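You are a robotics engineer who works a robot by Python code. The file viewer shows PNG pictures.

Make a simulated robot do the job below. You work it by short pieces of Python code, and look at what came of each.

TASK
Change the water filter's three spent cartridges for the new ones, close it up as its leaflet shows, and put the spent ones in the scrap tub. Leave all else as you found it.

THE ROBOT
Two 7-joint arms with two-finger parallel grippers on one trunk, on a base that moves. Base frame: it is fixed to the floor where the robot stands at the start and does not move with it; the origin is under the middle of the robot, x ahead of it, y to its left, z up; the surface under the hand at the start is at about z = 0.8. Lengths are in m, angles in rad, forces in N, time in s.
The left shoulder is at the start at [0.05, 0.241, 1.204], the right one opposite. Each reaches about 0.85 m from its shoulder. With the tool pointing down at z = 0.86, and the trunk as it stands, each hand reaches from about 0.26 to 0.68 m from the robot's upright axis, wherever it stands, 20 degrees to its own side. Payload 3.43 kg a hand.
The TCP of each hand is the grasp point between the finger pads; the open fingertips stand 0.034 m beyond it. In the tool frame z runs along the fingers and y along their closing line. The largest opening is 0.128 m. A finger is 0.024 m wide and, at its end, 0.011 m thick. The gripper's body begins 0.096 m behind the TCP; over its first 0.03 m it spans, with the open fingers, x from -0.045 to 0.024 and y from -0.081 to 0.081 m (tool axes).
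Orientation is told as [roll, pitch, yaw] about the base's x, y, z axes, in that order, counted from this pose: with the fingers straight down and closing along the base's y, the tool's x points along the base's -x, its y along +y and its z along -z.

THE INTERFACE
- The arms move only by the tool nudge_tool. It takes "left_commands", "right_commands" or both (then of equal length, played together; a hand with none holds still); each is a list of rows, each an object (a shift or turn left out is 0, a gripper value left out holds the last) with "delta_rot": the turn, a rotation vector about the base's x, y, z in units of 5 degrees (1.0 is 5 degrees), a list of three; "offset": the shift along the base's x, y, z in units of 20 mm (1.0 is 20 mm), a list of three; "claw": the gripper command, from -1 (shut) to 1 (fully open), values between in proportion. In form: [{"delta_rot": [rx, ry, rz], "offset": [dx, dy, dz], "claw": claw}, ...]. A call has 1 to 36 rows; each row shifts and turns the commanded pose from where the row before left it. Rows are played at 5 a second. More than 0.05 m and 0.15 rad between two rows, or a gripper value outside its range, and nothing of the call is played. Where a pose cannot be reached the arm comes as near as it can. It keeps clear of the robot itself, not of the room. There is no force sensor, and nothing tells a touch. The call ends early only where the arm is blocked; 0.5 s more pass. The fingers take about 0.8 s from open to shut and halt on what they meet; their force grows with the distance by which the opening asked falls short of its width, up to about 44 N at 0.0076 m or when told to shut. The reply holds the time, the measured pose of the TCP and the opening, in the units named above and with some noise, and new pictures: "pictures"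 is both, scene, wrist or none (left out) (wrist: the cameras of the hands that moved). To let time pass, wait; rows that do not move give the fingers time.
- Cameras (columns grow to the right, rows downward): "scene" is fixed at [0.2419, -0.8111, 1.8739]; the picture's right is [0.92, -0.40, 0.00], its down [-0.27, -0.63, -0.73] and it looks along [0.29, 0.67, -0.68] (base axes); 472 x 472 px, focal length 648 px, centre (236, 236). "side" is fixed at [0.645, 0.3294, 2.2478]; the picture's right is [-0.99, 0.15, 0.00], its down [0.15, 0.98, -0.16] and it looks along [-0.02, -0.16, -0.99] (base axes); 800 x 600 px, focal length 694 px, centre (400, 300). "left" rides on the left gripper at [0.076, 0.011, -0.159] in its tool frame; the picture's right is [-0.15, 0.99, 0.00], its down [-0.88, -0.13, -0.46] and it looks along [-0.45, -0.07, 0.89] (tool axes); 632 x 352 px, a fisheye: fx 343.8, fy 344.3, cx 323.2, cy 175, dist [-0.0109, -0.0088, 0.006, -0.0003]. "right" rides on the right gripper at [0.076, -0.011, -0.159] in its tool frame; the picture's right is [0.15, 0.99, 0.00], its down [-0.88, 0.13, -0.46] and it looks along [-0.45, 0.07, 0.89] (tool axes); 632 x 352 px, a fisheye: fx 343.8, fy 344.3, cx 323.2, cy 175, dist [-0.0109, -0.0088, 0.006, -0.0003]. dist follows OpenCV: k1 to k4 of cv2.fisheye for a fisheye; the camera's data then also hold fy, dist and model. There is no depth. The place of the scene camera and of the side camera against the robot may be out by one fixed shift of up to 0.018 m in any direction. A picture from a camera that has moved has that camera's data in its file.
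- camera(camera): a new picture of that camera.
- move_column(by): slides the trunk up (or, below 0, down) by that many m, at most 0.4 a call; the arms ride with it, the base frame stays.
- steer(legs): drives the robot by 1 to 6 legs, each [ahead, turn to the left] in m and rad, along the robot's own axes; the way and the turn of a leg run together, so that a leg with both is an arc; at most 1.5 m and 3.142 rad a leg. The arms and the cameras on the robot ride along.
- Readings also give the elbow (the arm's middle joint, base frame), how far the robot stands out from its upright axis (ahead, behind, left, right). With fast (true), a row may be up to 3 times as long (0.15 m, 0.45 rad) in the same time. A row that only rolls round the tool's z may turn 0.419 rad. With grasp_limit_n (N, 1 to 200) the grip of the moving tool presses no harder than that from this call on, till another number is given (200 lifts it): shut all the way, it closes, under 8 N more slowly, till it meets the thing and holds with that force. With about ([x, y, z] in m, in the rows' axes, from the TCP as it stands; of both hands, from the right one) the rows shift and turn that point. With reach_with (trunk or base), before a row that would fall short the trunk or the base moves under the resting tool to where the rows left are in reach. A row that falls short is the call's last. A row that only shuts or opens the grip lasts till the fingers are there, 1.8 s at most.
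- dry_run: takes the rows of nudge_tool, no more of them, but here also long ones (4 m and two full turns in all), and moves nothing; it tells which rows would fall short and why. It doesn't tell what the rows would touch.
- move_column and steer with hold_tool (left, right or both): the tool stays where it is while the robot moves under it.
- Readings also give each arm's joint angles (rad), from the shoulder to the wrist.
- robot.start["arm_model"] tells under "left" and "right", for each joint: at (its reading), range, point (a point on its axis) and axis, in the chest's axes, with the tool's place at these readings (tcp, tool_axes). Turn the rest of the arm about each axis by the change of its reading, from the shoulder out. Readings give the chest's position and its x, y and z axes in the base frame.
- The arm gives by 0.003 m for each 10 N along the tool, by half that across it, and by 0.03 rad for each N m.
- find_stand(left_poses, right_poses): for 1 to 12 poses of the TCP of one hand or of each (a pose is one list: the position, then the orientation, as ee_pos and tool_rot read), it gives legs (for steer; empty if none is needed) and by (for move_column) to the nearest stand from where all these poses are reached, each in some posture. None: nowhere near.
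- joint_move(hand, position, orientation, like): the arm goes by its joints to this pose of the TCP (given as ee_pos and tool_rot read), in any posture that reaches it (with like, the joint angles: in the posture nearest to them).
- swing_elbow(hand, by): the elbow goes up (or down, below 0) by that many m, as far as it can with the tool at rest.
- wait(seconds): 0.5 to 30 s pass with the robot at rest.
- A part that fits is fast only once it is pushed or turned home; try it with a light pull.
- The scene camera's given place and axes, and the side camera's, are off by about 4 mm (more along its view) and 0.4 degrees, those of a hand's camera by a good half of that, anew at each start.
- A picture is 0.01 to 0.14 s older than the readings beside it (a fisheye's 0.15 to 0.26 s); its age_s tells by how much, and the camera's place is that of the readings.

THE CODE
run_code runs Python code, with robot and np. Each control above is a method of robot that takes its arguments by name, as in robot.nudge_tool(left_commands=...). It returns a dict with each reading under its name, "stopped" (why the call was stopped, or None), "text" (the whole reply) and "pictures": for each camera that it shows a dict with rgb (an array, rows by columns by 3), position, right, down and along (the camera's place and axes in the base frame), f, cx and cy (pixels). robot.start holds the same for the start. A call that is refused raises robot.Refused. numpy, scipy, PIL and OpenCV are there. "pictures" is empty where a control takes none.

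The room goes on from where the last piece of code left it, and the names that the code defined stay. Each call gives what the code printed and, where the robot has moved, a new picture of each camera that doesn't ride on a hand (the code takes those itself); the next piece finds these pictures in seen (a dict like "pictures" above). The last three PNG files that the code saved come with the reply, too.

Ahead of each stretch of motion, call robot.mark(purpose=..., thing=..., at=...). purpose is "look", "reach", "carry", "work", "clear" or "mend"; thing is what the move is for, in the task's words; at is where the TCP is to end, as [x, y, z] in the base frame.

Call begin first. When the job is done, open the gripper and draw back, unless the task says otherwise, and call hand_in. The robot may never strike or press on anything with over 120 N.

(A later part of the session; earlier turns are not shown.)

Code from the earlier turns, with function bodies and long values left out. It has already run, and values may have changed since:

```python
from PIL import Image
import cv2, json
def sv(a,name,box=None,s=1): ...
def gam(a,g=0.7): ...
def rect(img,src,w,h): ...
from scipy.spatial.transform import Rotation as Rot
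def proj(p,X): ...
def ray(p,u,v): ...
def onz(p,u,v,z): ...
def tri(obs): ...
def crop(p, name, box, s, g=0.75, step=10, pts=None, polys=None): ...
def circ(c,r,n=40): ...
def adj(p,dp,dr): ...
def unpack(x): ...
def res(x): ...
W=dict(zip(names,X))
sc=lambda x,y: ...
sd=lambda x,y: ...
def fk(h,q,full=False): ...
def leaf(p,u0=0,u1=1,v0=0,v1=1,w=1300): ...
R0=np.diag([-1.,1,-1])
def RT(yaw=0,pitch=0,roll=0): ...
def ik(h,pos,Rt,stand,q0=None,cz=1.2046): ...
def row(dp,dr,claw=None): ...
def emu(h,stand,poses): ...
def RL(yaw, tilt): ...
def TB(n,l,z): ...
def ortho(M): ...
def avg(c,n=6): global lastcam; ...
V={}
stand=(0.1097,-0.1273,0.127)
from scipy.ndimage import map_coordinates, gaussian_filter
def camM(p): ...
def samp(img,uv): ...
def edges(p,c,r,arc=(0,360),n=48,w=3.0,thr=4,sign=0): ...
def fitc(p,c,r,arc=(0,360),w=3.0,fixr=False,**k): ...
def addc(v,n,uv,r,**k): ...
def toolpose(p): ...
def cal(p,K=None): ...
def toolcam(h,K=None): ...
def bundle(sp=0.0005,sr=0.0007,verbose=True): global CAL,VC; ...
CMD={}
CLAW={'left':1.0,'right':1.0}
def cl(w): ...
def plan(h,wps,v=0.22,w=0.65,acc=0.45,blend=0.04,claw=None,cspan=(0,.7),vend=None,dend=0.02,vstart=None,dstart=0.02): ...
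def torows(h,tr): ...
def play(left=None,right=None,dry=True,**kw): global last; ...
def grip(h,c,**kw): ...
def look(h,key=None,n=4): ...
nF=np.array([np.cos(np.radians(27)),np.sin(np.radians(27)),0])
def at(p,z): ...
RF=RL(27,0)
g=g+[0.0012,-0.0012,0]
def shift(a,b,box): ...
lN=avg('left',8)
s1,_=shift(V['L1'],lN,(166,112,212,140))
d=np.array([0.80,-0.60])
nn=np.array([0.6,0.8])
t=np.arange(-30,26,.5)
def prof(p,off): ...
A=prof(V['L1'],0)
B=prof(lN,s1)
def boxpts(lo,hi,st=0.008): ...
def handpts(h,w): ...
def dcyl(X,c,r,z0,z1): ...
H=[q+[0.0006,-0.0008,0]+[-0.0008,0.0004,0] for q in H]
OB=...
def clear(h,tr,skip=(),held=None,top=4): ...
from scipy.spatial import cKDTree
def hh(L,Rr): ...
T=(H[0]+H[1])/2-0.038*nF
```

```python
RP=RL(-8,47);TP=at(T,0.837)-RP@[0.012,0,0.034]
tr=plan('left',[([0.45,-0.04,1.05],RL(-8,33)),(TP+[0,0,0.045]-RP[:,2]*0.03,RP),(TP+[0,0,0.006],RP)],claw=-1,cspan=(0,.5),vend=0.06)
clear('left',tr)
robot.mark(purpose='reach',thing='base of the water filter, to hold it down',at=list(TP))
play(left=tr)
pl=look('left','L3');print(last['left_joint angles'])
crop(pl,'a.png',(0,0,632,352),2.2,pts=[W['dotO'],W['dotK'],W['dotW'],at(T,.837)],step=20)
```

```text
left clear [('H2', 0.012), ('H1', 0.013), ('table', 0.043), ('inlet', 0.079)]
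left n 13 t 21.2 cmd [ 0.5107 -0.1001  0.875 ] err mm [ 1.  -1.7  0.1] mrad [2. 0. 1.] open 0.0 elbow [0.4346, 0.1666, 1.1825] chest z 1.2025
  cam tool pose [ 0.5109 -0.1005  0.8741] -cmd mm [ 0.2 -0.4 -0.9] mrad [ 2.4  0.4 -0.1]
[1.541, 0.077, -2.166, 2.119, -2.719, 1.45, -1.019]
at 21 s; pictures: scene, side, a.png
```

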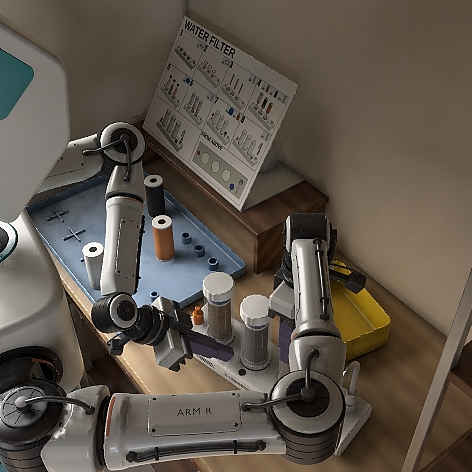

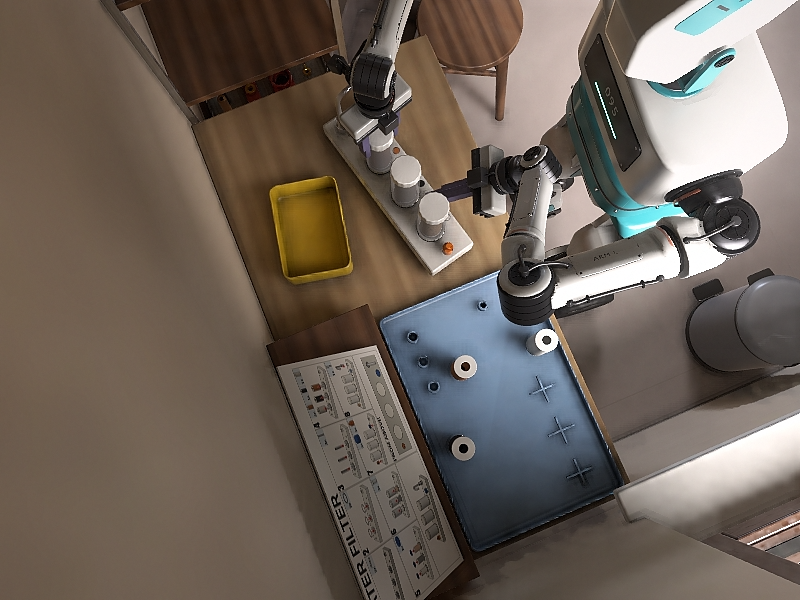

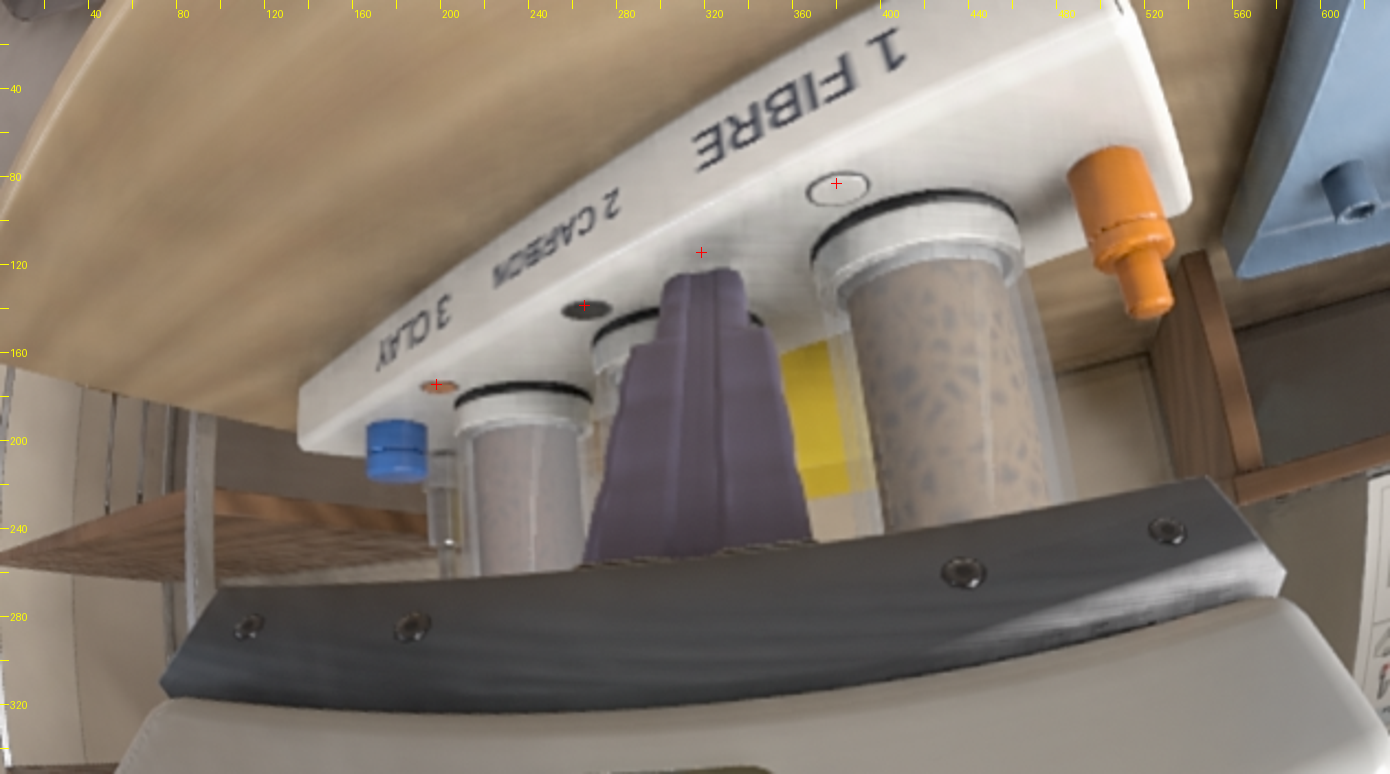

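```python
robot.mark(purpose='work',thing='third housing: hold the base down and pull it off',at=list(at(g,1.0)))
fw=np.array([np.cos(np.radians(-8)),np.sin(np.radians(-8)),0])
play(left=plan('left',[(TP+[0,0,-0.008]+fw*0.002,RP)],v=0.03))
pl=look('left','L4')
play(right=plan('right',[(at(g,0.9965),None)],v=0.02))
pl2=look('left','L5');p3=look('right')
Image.fromarray(np.vstack([crop(pl,None,(120,60,520,270),3),crop(pl2,None,(120,60,520,270),3)])).save('a.png')
```

```text
left n 3 t 21.9 cmd [ 0.5127 -0.1004  0.861 ] err mm [ 1.7 -3.4 11. ] mrad [ -5. -25.   1.] open 0.0 elbow [0.4372, 0.1636, 1.1763] chest z 1.2035
  cam tool pose [ 0.5141 -0.1018  0.8704] -cmd mm [ 1.4 -1.4  9.5] mrad [ -3.3 -19.9  -0.2]
right n 3 t 22.7 cmd [ 0.6225 -0.2057  0.9965] err mm [  0.3   0.8 -13.8] mrad [-3.  1. -0.] open 0.0583 elbow [0.4807, -0.4694, 1.206] chest z 1.2012
  cam tool pose [ 0.5148 -0.1023  0.8699] -cmd mm [ 2.2 -1.8  8.9] mrad [-10.2 -27.9  -0.6]
  cam tool pose [ 0.6229 -0.2056  0.9824] -cmd mm [  0.3   0.1 -14.1] mrad [-2.4 -0.2  1.8]
at 23 s; pictures: scene, side, a.png
```

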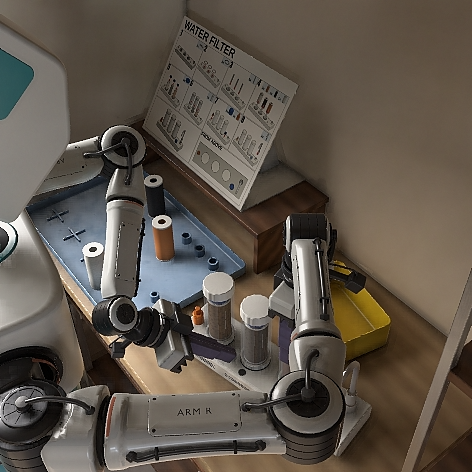

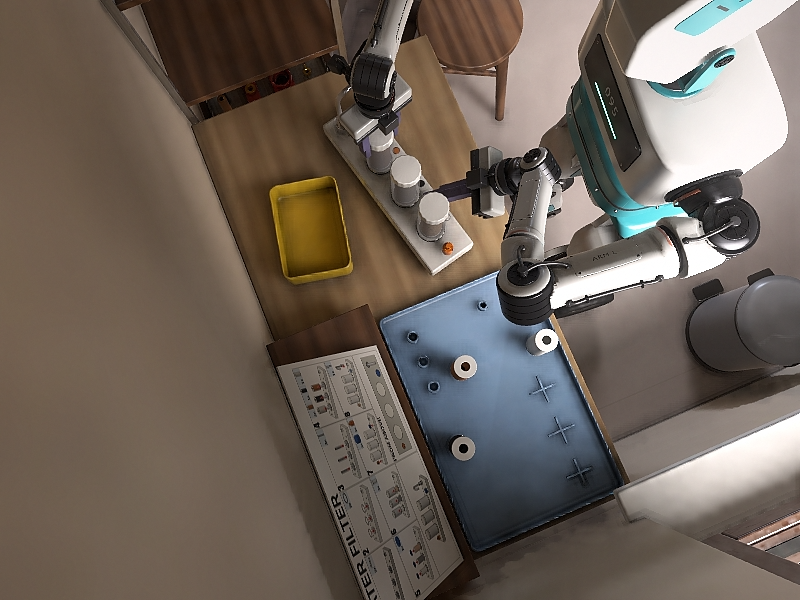

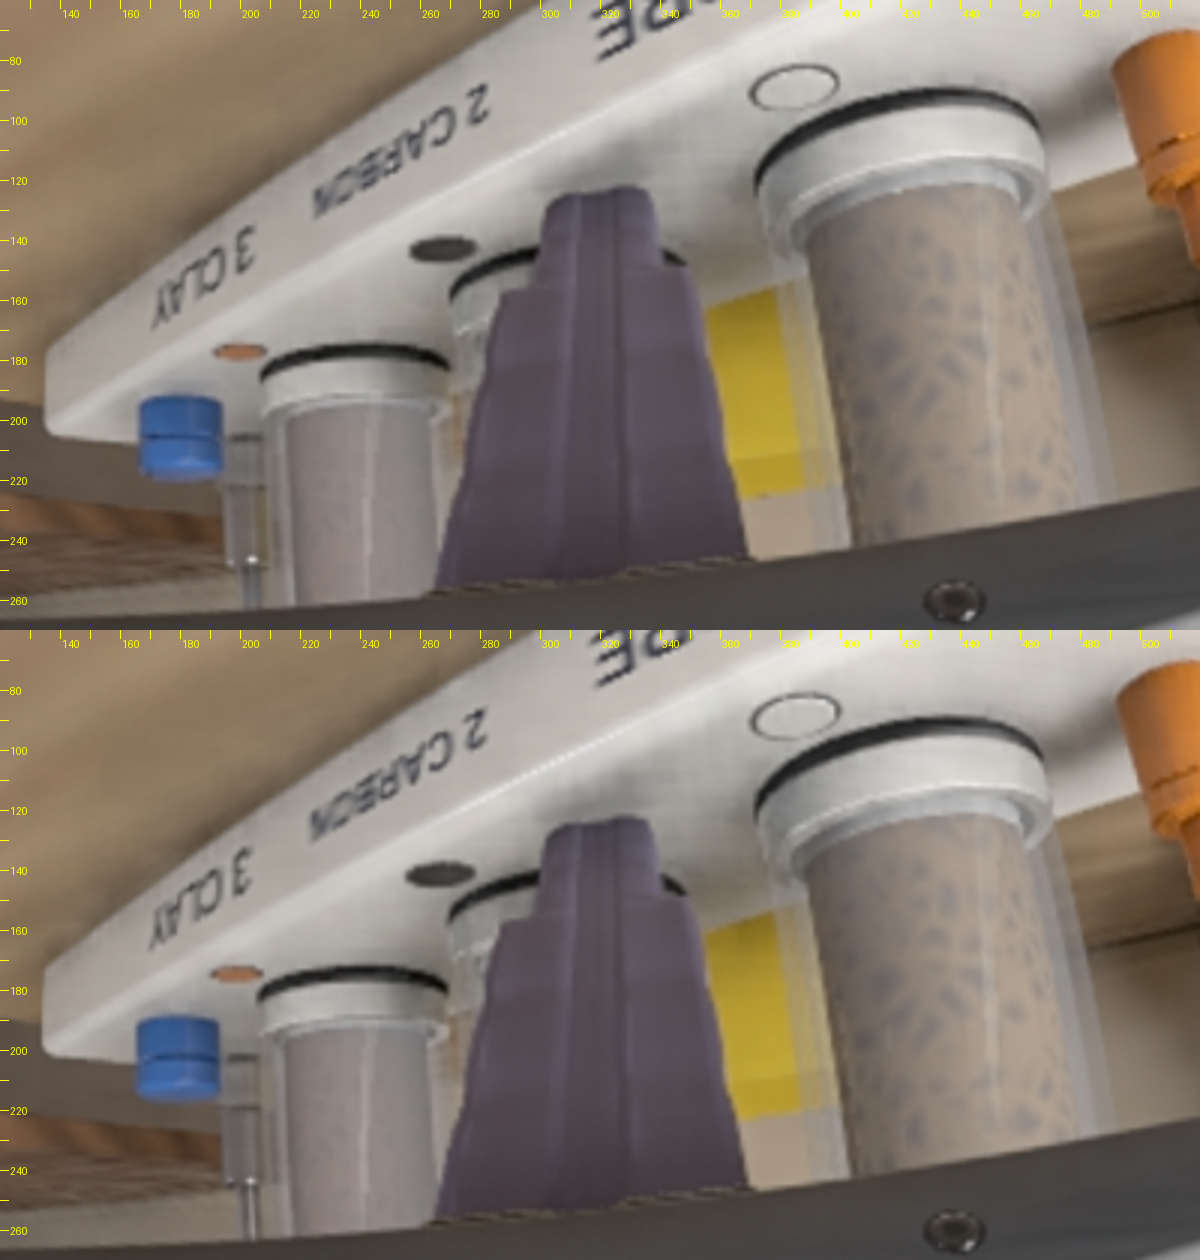

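```python
pl2=cal(avg('left',16))
def sideview(p,c,half=0.04,z0=0.825,z1=0.885,w=640,rr=0.0285):
    # unwrap onto the near side of a cylinder of radius rr
    v=at(p['position']-c,0);v/=np.linalg.norm(v);s=np.cross([0,0,1],v)
    h=int(w*(z1-z0)/(2*half));U,Z=np.meshgrid(np.linspace(-half,half,w),np.linspace(z1,z0,h))
    D=np.sqrt(np.maximum(rr**2-U**2,0))
    X=at(c,0)+U.reshape(-1,1)*s+D.reshape(-1,1)*v+Z.reshape(-1,1)*[0,0,1]
    uv=(proj(p,X)-.5).astype(np.float32)
    return np.clip(cv2.remap(p['rgb'].astype(np.float32),uv[:,0].reshape(h,w),uv[:,1].reshape(h,w),cv2.INTER_CUBIC),0,255)
a=sideview(pl2,H[0]);b=sideview(pl2,H[2]);c_=sideview(pl2,H[1])
sv(np.vstack([np.hstack([a,b]),np.hstack([c_,c_*0])]),'a.png')
for nm,im in(('H1',a),('H3',b)):
    pr=im[:,280:360].mean((1,2));z=np.linspace(885,825,len(pr));gd=np.gradient(gaussian_filter(pr,2))
    print(nm,[(round(z[i],1),round(gd[i],1)) for i in range(1,len(z)-1) if abs(gd[i])>.5 and abs(gd[i])>=abs(gd[i-1]) and abs(gd[i])>abs(gd[i+1])])
print(last['text'])
```

```text
H1 [(np.float64(857.1), np.float32(5.1)), (np.float64(855.4), np.float32(-1.0)), (np.float64(852.6), np.float32(4.4)), (np.float64(851.3), np.float32(-1.8)), (np.float64(842.5), np.float32(-12.8)), (np.float64(840.3), np.float32(-0.8)), (np.float64(838.7), np.float32(12.9)), (np.float64(835.1), np.float32(0.9))]
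H3 [(np.float64(856.3), np.float32(2.5)), (np.float64(854.3), np.float32(-1.6)), (np.float64(852.7), np.float32(2.8)), (np.float64(851.3), np.float32(-0.7)), (np.float64(845.2), np.float32(0.6)), (np.float64(843.7), np.float32(-7.8)), (np.float64(841.0), np.float32(-2.0)), (np.float64(838.7), np.float32(8.5)), (np.float64(833.5), np.float32(0.9))]
time_s: 22.7
left_ee_pos: [0.5155, -0.103, 0.8722]
left_tool_rot: [-0.01, -0.849, -0.134]
left_opening: 0.0
left_joint angles: [1.524, 0.073, -2.183, 2.107, -2.768, 1.456, -1.0]
left_elbow: [0.4341, 0.1657, 1.1745]
right_ee_pos: [0.6228, -0.2049, 0.9827]
right_tool_rot: [0.002, 0.002, 2.129]
right_opening: 0.0583
right_joint angles: [1.593, 0.557, -1.546, 1.578, 1.588, -1.609, -0.979]
right_elbow: [0.4807, -0.4694, 1.206]
right joints allow a turn about the tool's z of: [4.014, -1.92]
trunk travel left (down, up): [-0.375, 0.026]
robot x, y, heading: [0.1129, -0.1257, 0.126]
stands out: [0.567, 0.28, 0.319, 0.45]
chest position: [0.1116, -0.126, 1.2012]
chest axes: [[0.9918, 0.1275, -0.001], [-0.1275, 0.9918, 0.0002], [0.001, -0.0001, 1.0]]
at 23 s; pictures: a.png
```

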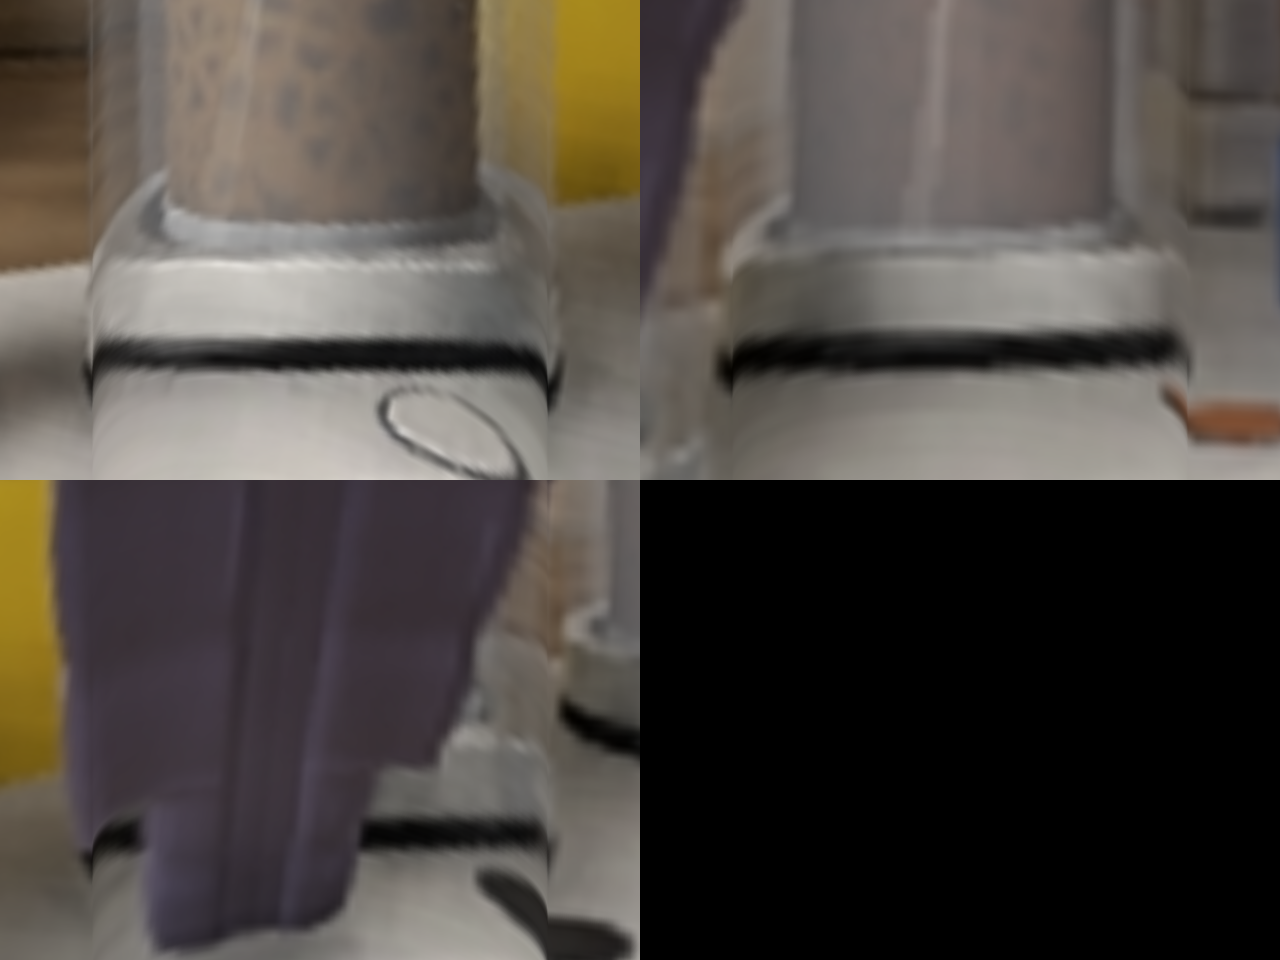

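```python
def band(p,c,u0=-.005,u1=.005):
    im=sideview(p,c);x0=int((u0+.04)/.08*640);x1=int((u1+.04)/.08*640)
    pr=im[:,x0:x1].mean((1,2));z=np.linspace(885,825,len(pr))
    m=(z>834)&(z<850);i=np.where(m)[0][pr[m].argmin()]
    up=pr[i-48:i-36].mean();dn=pr[i+36:i+48].mean();lo=pr[i]
    j=i
    while pr[j]<(up+lo)/2:j-=1
    k=i
    while pr[k]<(dn+lo)/2:k+=1
    gd=np.gradient(gaussian_filter(pr,2));t=np.where((z>z[k]+11.5)&(z<z[k]+16))[0];t=t[gd[t].argmax()]
    return np.round([z[k],z[j]-z[k],z[t]-z[k],lo,up,dn],2)
for k in('L3','L4','L5'):
    p=cal(V[k]);print(k,'H1',band(p,H[0]),'H2',band(p,H[1],.008,.016),'H3',band(p,H[2]),band(p,H[2],.008,.016),band(p,H[2],-.016,-.008))
sv(np.vstack([np.hstack([sideview(cal(V[k]),H[2])[160:420] for k in('L3','L5')]),np.hstack([sideview(cal(V[k]),H[0])[160:420] for k in('L3','L5')])]),'a.png')
```

```text
L3 H1 [838.9    4.01  13.78  16.16 183.58 176.18] H2 [838.78   4.26  11.52   8.94 109.9  121.72] H3 [838.9    4.51  14.66  11.55 143.86 137.25] [839.03   4.63  14.66  15.04 160.85 145.39] [838.65   4.63  15.91  11.96 102.33 118.86]
L4 H1 [839.15   4.01  13.78  17.82 179.87 169.76] H2 [839.53   4.13  12.03   7.42 102.82 119.45] H3 [839.78   4.51  14.28  14.45 148.85 137.5 ] [840.03   4.63  14.53  14.56 158.03 144.55] [839.53   4.51  14.41  14.99 102.39 116.73]
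L5 H1 [838.53   4.01  13.9   18.08 179.64 171.69] H2 [838.53   4.13  11.52   8.52  99.49 120.75] H3 [838.53   4.76  14.15  13.23 147.67 137.52] [838.78   4.63  14.53  15.67 159.47 142.84] [838.28   5.01  14.15  16.53 101.69 114.97]
at 23 s; pictures: a.png
```

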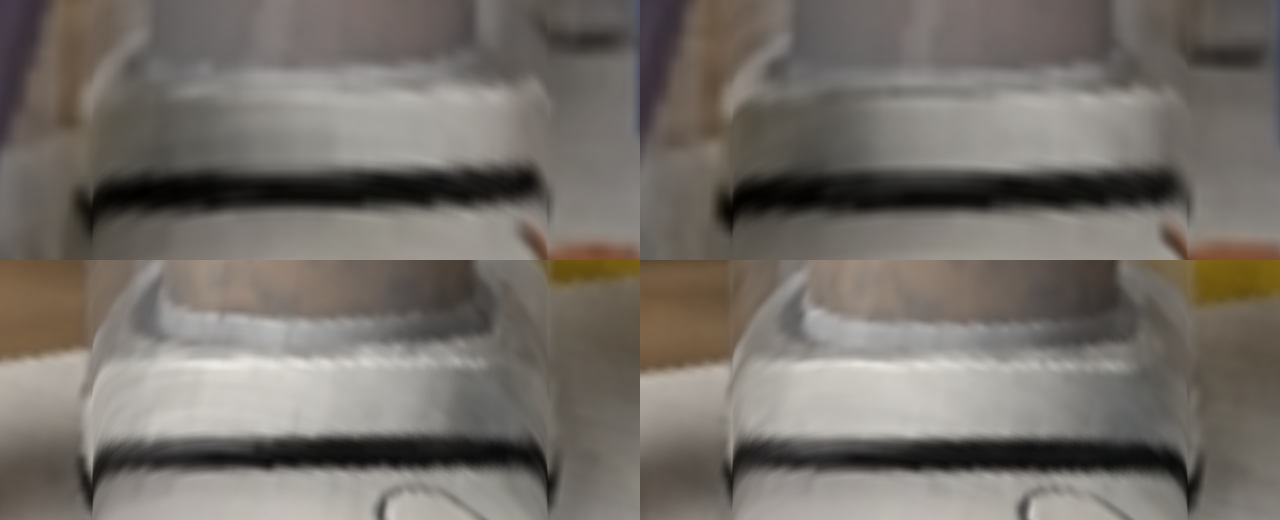

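```python
robot.mark(purpose='work',thing='third housing: turn it loose',at=list(at(g,0.987)))
play(right=plan('right',[(at(g,0.9875),None)],v=0.04))
play(right=plan('right',[(at(g,0.9875),RL(27+95+105,0))],w=0.7,v=0.1))
pl2=look('left','L6',10);p3=look('right')
print('H1',band(pl2,H[0]),'H3',band(pl2,H[2]),band(pl2,H[2],.008,.016),band(pl2,H[2],-.016,-.008))
sv(np.vstack([np.hstack([sideview(cal(V[k]),H[2])[100:420] for k in('L4','L6')])]),'a.png')
print(last['right_joint angles'])
```

```text
right n 2 t 23.3 cmd [ 0.6225 -0.2057  0.9875] err mm [ 0.4  0.9 -4.8] mrad [-3.  1. -0.] open 0.0583 elbow [0.4809, -0.4712, 1.2062] chest z 1.2022
right n 15 t 26.8 cmd [ 0.6225 -0.2057  0.9875] err mm [ 0.4 -1.6 -4.4] mrad [ 1. -4.  5.] open 0.0583 elbow [0.482, -0.4705, 1.2079] chest z 1.2055
  cam tool pose [ 0.5141 -0.1023  0.8701] -cmd mm [ 1.5 -1.8  9.1] mrad [ -9.3 -28.   -0.9]
  cam tool pose [ 0.6228 -0.2048  0.9845] -cmd mm [ 0.2  0.8 -3. ] mrad [-0.2 -1.9  5.7]
H1 [838.65   4.13  13.9   17.35 175.53 167.5 ] H3 [838.65   5.51  15.66  19.14 145.8  136.87] [839.03   5.39  15.53  17.03 158.56 141.14] [838.4    5.64  11.52  19.69 100.6  117.73]
[1.574, 0.559, -1.534, 1.576, 1.573, -1.609, -2.822]
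at 27 s; pictures: scene, side, a.png
```

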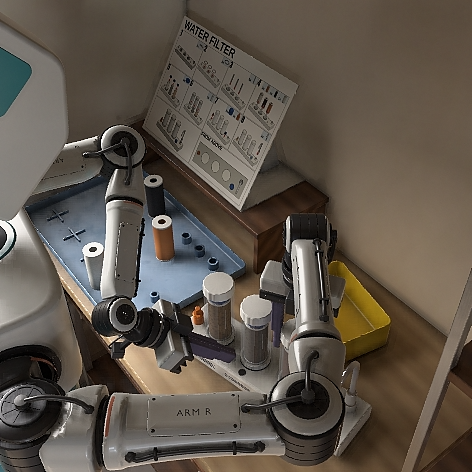

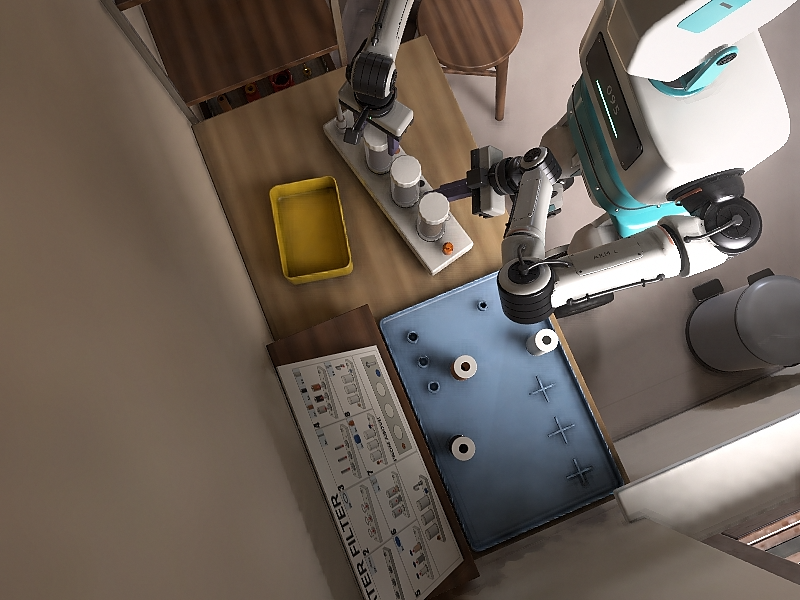

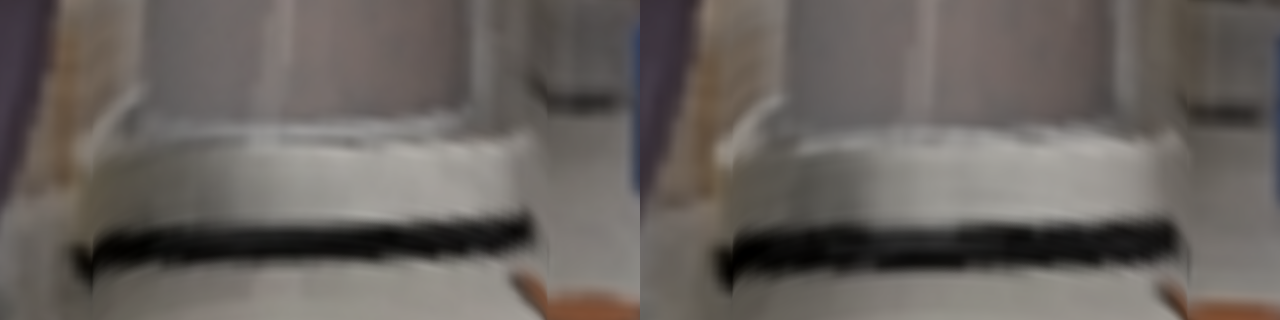

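```python
def spin(h,deg,dz=0,claw=None,wmax=0.39,ramp=2):
    a=np.radians(deg);n=1
    while True:
        pr=np.array([min(1,(i+1)/(ramp+1),(n-i)/(ramp+1)) for i in range(n)])
        if abs(a)/pr.sum()*pr.max()<=wmax and abs(a)/pr.sum()<=wmax*1.001:break
        n+=1
    f=np.cumsum(pr)/pr.sum();p,R=CMD[h]
    return [(p+[0,0,dz*x],Rot.from_euler('z',a*x).as_matrix()@R,CLAW[h] if claw is None else claw) for x in f]
def yawof(h): return np.degrees(Rot.from_matrix(CMD[h][1]@R0.T).as_euler('xyz')[2])
play(left=plan('left',[(TP+[0,0,-0.002]+fw*0.0015,RP)],v=0.03),right=plan('right',[(at(g,0.9845),None)],v=0.02))
grip('right',cl(0.069))
play(right=spin('right',-315))
print(last['right_joint angles'],yawof('right'))
p=look('right','R8')
crop(p,'a.png',(130,0,530,260),3,pts=[W['dotO'],W['dotK'],W['dotW']],polys=[circ(at(CMD['right'][0],.992),.029)])
```

```text
left n 2 t 27.3 cmd [ 0.5122 -0.1003  0.867 ] err mm [-0.5 -2.3  5.3] mrad [ -6. -15.   0.] open 0.0 elbow [0.436, 0.1641, 1.1782] chest z 1.2051
right n 2 t 27.3 cmd [ 0.6225 -0.2057  0.9845] err mm [ 0.4 -1.6 -1.4] mrad [ 1. -4.  5.] open 0.0583 elbow [0.482, -0.4705, 1.2079] chest z 1.2051
right n 1 t 28.4 cmd [ 0.6225 -0.2057  0.9845] err mm [0.5 0.8 1.4] mrad [ 0. -6.  5.] open 0.0692 elbow [0.482, -0.4705, 1.2079] chest z 1.2052
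right n 17 t 32.3 cmd [ 0.6225 -0.2057  0.9845] err mm [1.4 0.7 1.2] mrad [-0.  5. -4.] open 0.0692 elbow [0.485, -0.468, 1.2129] chest z 1.2034
[1.606, 0.553, -1.562, 1.564, 1.604, -1.6, 2.679] -88.00000000000003
  cam tool pose [ 0.6238 -0.204   0.9855] -cmd mm [1.2 1.7 1. ] mrad [ 0.4  3.1 -4. ]
at 32 s; pictures: scene, side, a.png
```

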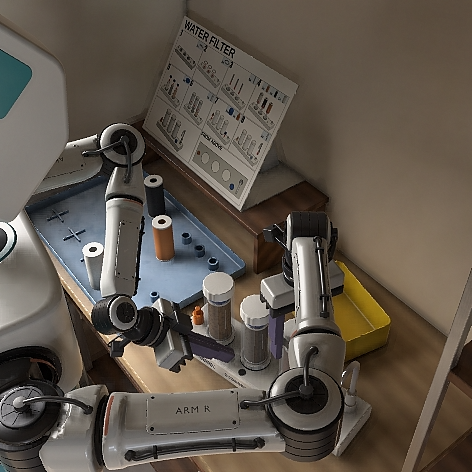

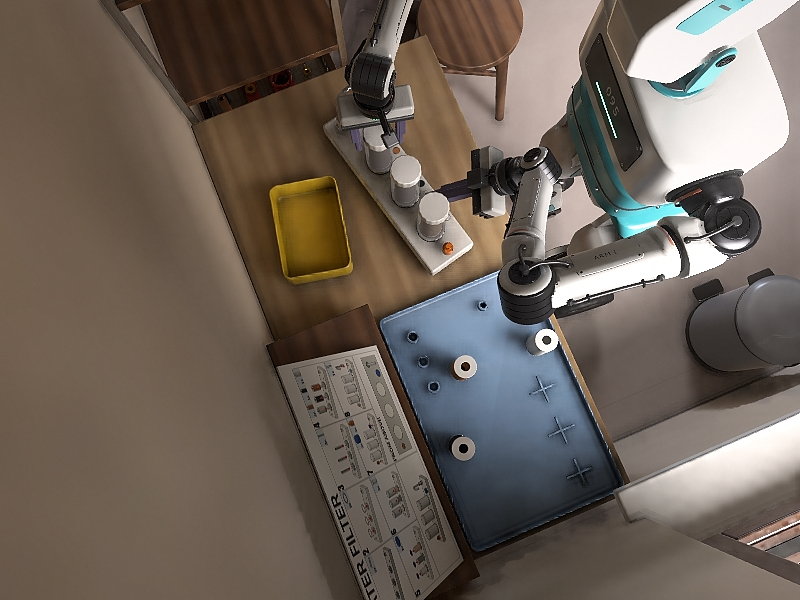

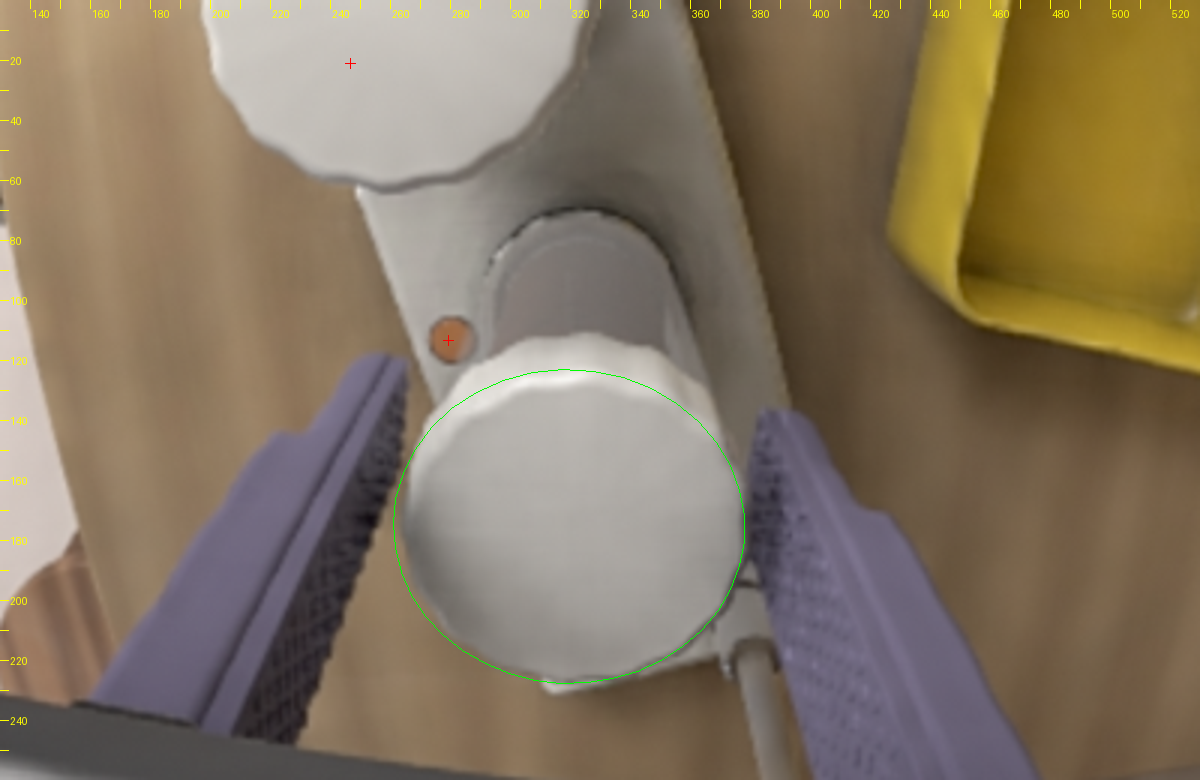

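```python
grip('right',-1)
V['R9']=avg('right')
tr=spin('right',170,dz=0.004)
try: play(right=tr)
except robot.Refused as e:
    print('refused',e)
    play(right=plan('right',[(CMD['right'][0]+[0,0,0.0035],None)],v=.03));play(right=spin('right',170))
pl2=look('left','L7',8);p3=look('right')
print('H1',band(pl2,H[0]),'H3',band(pl2,H[2]))
sv(np.vstack([np.hstack([sideview(cal(V[k]),H[2]) for k in('L6','L7')])]),'a.png')
```

```text
right n 1 t 33.3 cmd [ 0.6225 -0.2057  0.9845] err mm [ 0.3  0.9 -0.9] mrad [-1.  1.  1.] open 0.0576 elbow [0.4821, -0.4692, 1.2113] chest z 1.2034
right n 10 t 35.7 cmd [ 0.6225 -0.2057  0.9885] err mm [ 0.9 -0.7 -2.2] mrad [-0. -2. -1.] open 0.0576 elbow [0.4837, -0.4686, 1.2068] chest z 1.204
  cam tool pose [ 0.5129 -0.1015  0.8694] -cmd mm [ 0.7 -1.2  2.5] mrad [ -5.5 -12.3   0.1]
  cam tool pose [ 0.6238 -0.2076  0.9856] -cmd mm [ 1.3 -2.  -2.9] mrad [-0.4 -1.   0.7]
H1 [837.9    4.01  13.9   16.75 170.58 163.94] H3 [838.03   6.26  14.15  14.65  79.58 123.53]
at 36 s; pictures: scene, side, a.png
```

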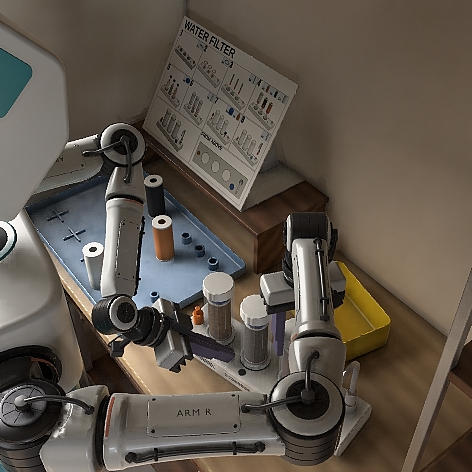

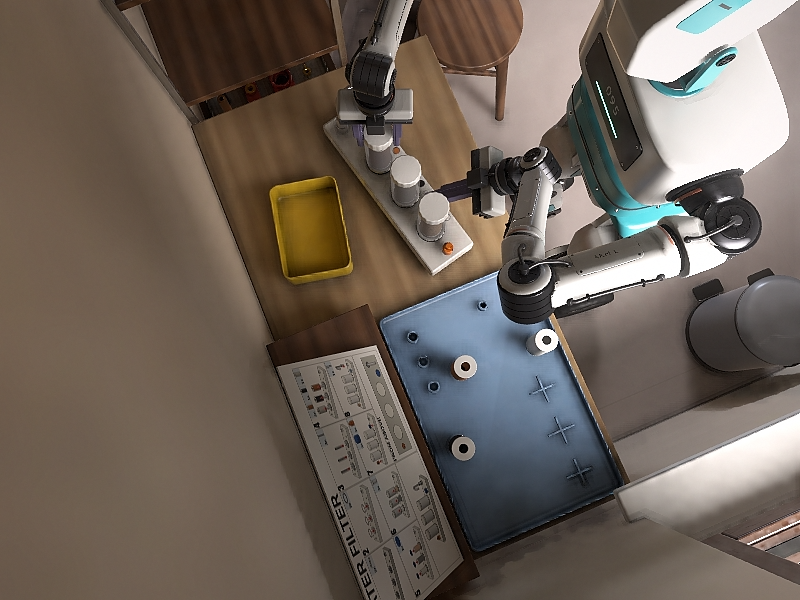

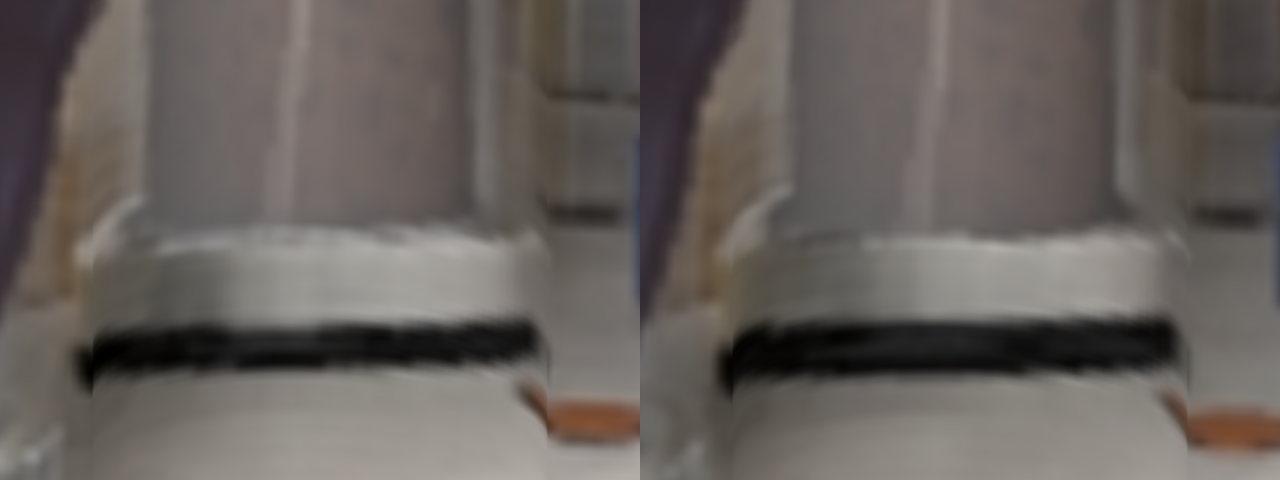

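```python
play(right=spin('right',150,dz=0.002))
pl2=look('left','L8',8);p3=look('right')
print(last['right_joint angles'])
sv(np.vstack([np.hstack([sideview(cal(V[k]),H[2]) for k in('L7','L8')])]),'a.png')
```

```text
right n 9 t 37.8 cmd [ 0.6225 -0.2057  0.9905] err mm [ 1. -0. -2.] mrad [-0.  3.  5.] open 0.0576 elbow [0.4798, -0.4676, 1.2064] chest z 1.2062
  cam tool pose [ 0.5132 -0.1015  0.8694] -cmd mm [ 1.  -1.2  2.5] mrad [ -5.8 -12.7  -0.4]
  cam tool pose [ 0.6231 -0.2045  0.9878] -cmd mm [ 0.6  1.1 -2.7] mrad [0.6 3.3 5.4]
[1.571, 0.555, -1.517, 1.569, 1.573, -1.627, -2.911]
at 38 s; pictures: scene, side, a.png
```

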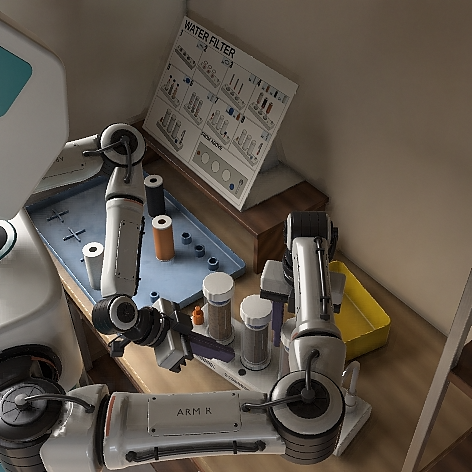

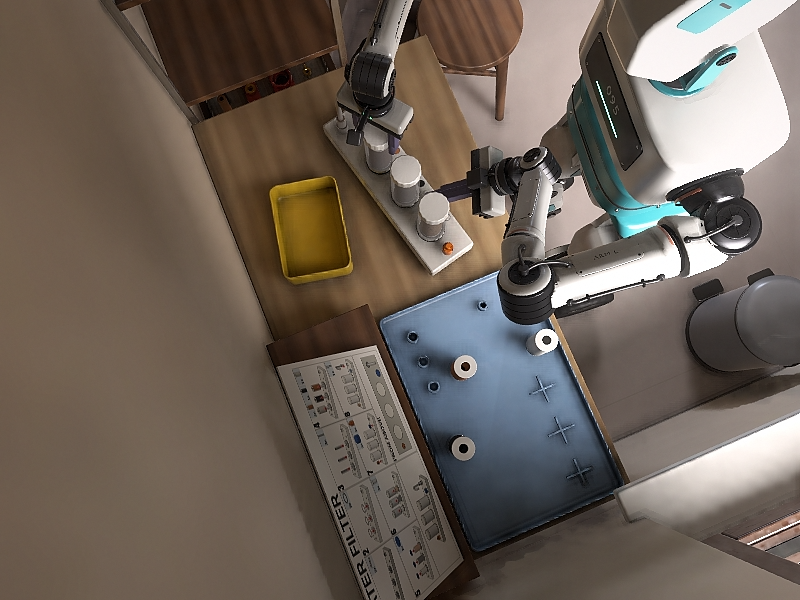

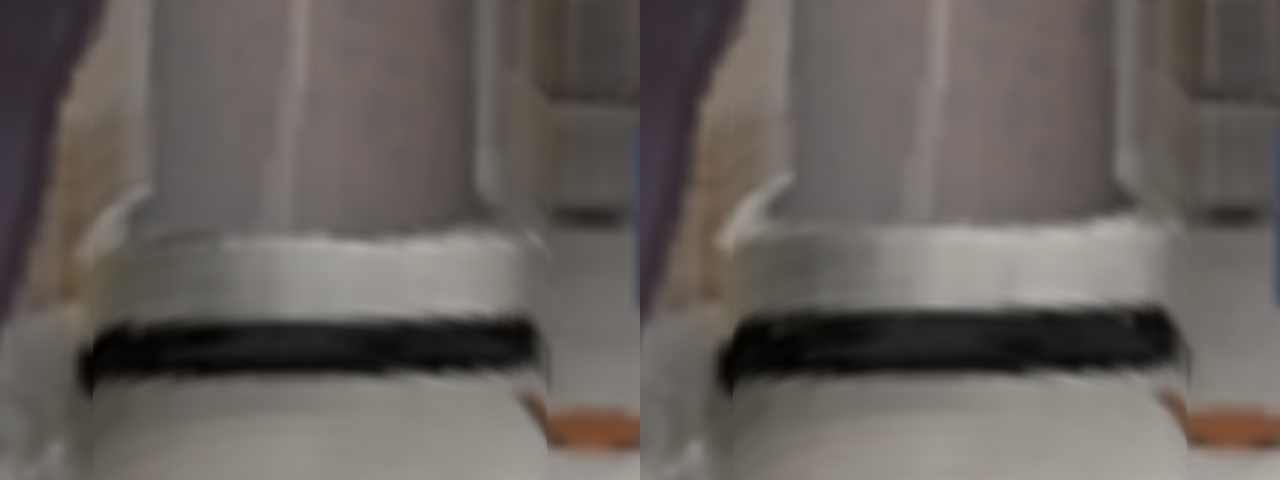

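```python
p0=CMD['right'][0].copy()
play(right=[(at(p0,0.9885),CMD['right'][1],cl(0.069))],dry=False)
play(right=[(CMD['right'][0],CMD['right'][1],cl(0.069))]+spin('right',-320))
grip('right',-1)
V['R10']=avg('right')
play(right=spin('right',80,dz=0.004))
pl2=look('left','L9',8);p3=look('right')
sv(np.vstack([np.hstack([sideview(cal(V[k]),H[2]) for k in('L8','L9')])]),'a.png')
```

```text
right n 1 t 38.7 cmd [ 0.6225 -0.2057  0.9885] err mm [-0.4  0.6 -0.6] mrad [-1.  1.  5.] open 0.0687 elbow [0.4813, -0.4715, 1.2072] chest z 1.2056
right n 18 t 42.9 cmd [ 0.6225 -0.2057  0.9885] err mm [0.2 1.3 0.1] mrad [-1.  2. -2.] open 0.0687 elbow [0.4818, -0.4689, 1.209] chest z 1.2045
right n 1 t 44.2 cmd [ 0.6225 -0.2057  0.9885] err mm [ 1.5  1.5 -1. ] mrad [-1. -0. -2.] open 0.0577 elbow [0.4797, -0.4693, 1.2127] chest z 1.2045
right n 6 t 45.7 cmd [ 0.6225 -0.2057  0.9925] err mm [-0.4  0.5 -4. ] mrad [-0. -1.  1.] open 0.0577 elbow [0.48, -0.4682, 1.2114] chest z 1.2051
  cam tool pose [ 0.5129 -0.1015  0.8695] -cmd mm [ 0.7 -1.2  2.5] mrad [ -5.1 -12.7  -0.6]
  cam tool pose [ 0.6218 -0.2066  0.9883] -cmd mm [-0.8 -0.9 -4.2] mrad [-2.3 -1.1  3.8]
at 46 s; pictures: scene, side, a.png
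```

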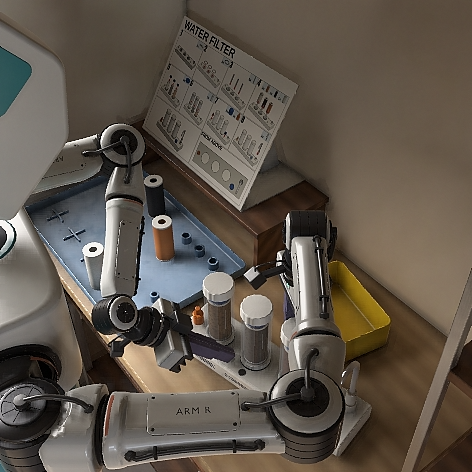

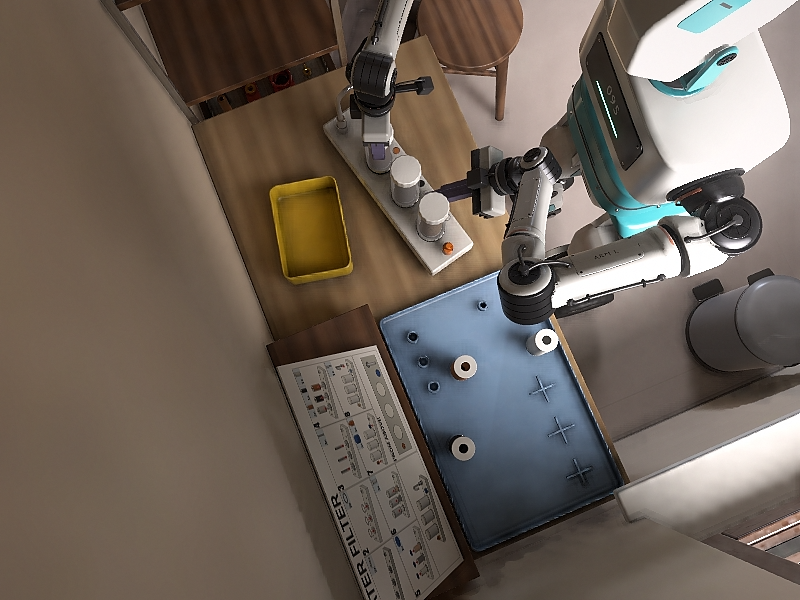

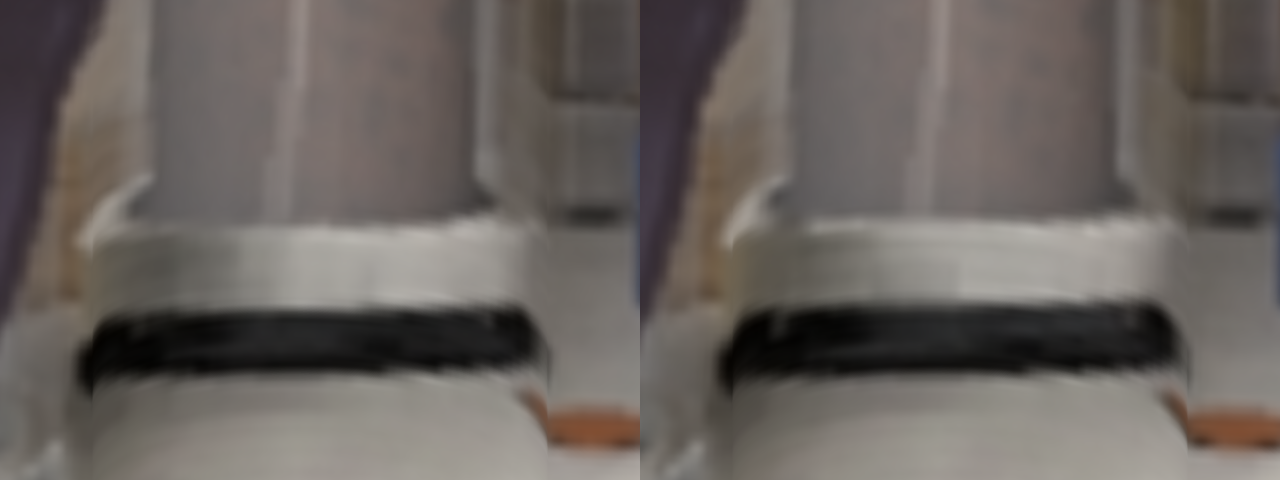

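```python
play(right=spin('right',140,dz=0.001))
pl2=look('left','L10',8);p3=look('right')
sv(np.vstack([np.hstack([sideview(cal(V[k]),H[2]) for k in('L9','L10')])]),'a.png')
```

```text
right n 9 t 47.8 cmd [ 0.6225 -0.2057  0.9935] err mm [ 0.9  0.3 -0.1] mrad [ 1. -1.  2.] open 0.0577 elbow [0.4814, -0.4695, 1.2085] chest z 1.2035
  cam tool pose [ 0.5127 -0.1013  0.8695] -cmd mm [ 0.5 -1.   2.5] mrad [ -5.3 -12.6  -0.1]
  cam tool pose [ 0.6233 -0.2067  0.993 ] -cmd mm [ 0.8 -1.  -0.5] mrad [ 4.6 -0.4  2.3]
at 48 s; pictures: scene, side, a.png
```

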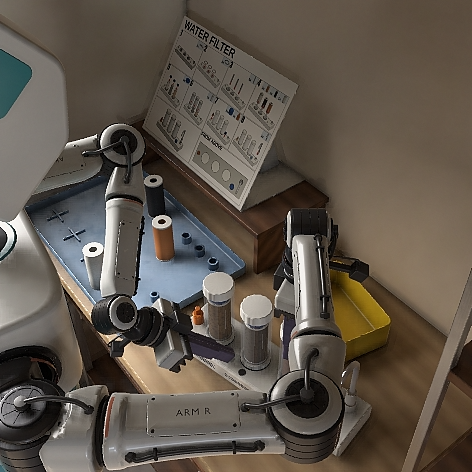

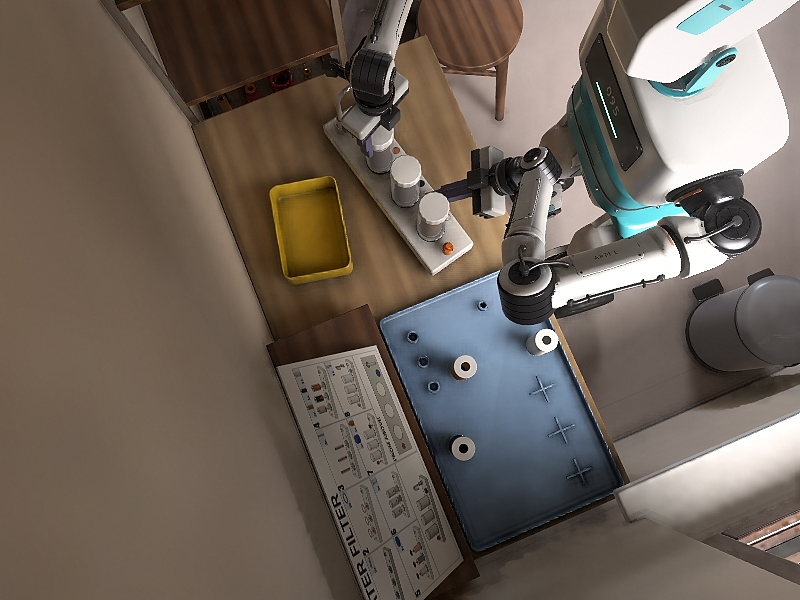

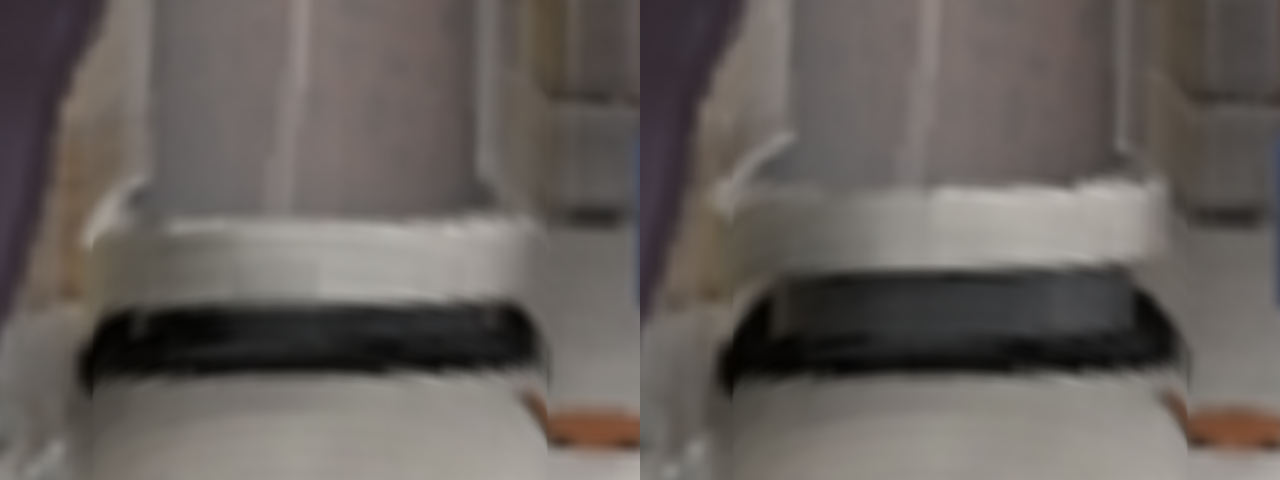

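```python
p=cal(V['L3'])
for uv in[(575/2.2,161/2.2),(700/2.2,88/2.2),(400/2.2,298/2.2)]:
    d=ray(p,*uv);pl0=H[1]-0.0535*nF;t=((pl0-p['position'])@nF)/(d@nF);print('base foot',p['position']+t*d)
PK=[TB(.425,l,0) for l in(-.355,-.445,-.535)]
OB['H3']=(H[2],.0225,.83,.975)
RK=RL(45,0)
tr=plan('right',[(at(g,1.142),None),(at(PK[2],1.142)+[0.01,0.01,0],RK),(at(PK[2],1.0),RK),(at(PK[2],0.956),RK)],blend=[0.014,0.07,0.01],vstart=0.06,dstart=0.015)
print(len(tr));clear('right',tr[5:],skip=('H3',),held=(.029,-.144,.007),top=6)
for q,Q,c in tr:print(q,round(np.hypot(*(q-g)[:2]),4),round(np.degrees(Rot.from_matrix(Q@R0.T).as_euler('xyz')[2])))
```

```text
base foot [ 0.5281 -0.1384  0.7965]
base foot [ 0.5052 -0.0934  0.7994]
base foot [ 0.5794 -0.239   0.8001]
24
right clear [('held-spout', 0.018), ('post', 0.031), ('held-H2', 0.035), ('held-post', 0.091), ('spout', 0.103), ('table', 0.122)]
[ 0.6225 -0.2057  1.0016] 0.0 132
[ 0.6225 -0.2057  1.0157] 0.0 132
[ 0.6225 -0.2057  1.0449] 0.0 132
[ 0.6225 -0.2057  1.0871] 0.0 132
[ 0.6225 -0.2057  1.1224] 0.0 132
[ 0.6217 -0.2079  1.1401] 0.0024 131
[ 0.6188 -0.2159  1.142 ] 0.0109 128
[ 0.6134 -0.2306  1.142 ] 0.0266 122
[ 0.6069 -0.248   1.142 ] 0.0451 114
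[ 0.6005 -0.2654  1.142 ] 0.0636 107
[ 0.5941 -0.2827  1.142 ] 0.0821 100
[ 0.5877 -0.3001  1.142 ] 0.1006 92
[ 0.5813 -0.3174  1.142 ] 0.1191 85
[ 0.5749 -0.3348  1.142 ] 0.1376 78
[ 0.5685 -0.3522  1.142 ] 0.1561 71
[ 0.5621 -0.3695  1.142 ] 0.1746 63
[ 0.5557 -0.3869  1.1419] 0.1932 56
[ 0.55   -0.4015  1.1339] 0.2089 50
[ 0.5454 -0.4115  1.1137] 0.2198 47
[ 0.5414 -0.4179  1.0758] 0.2272 45
[ 0.5384 -0.4209  1.033 ] 0.2311 45
[ 0.536  -0.4232  0.9919] 0.2341 45
[ 0.536  -0.4232  0.9654] 0.2341 45
[ 0.536  -0.4232  0.956 ] 0.2341 45
at 48 s; pictures: none, as the robot has not moved
```

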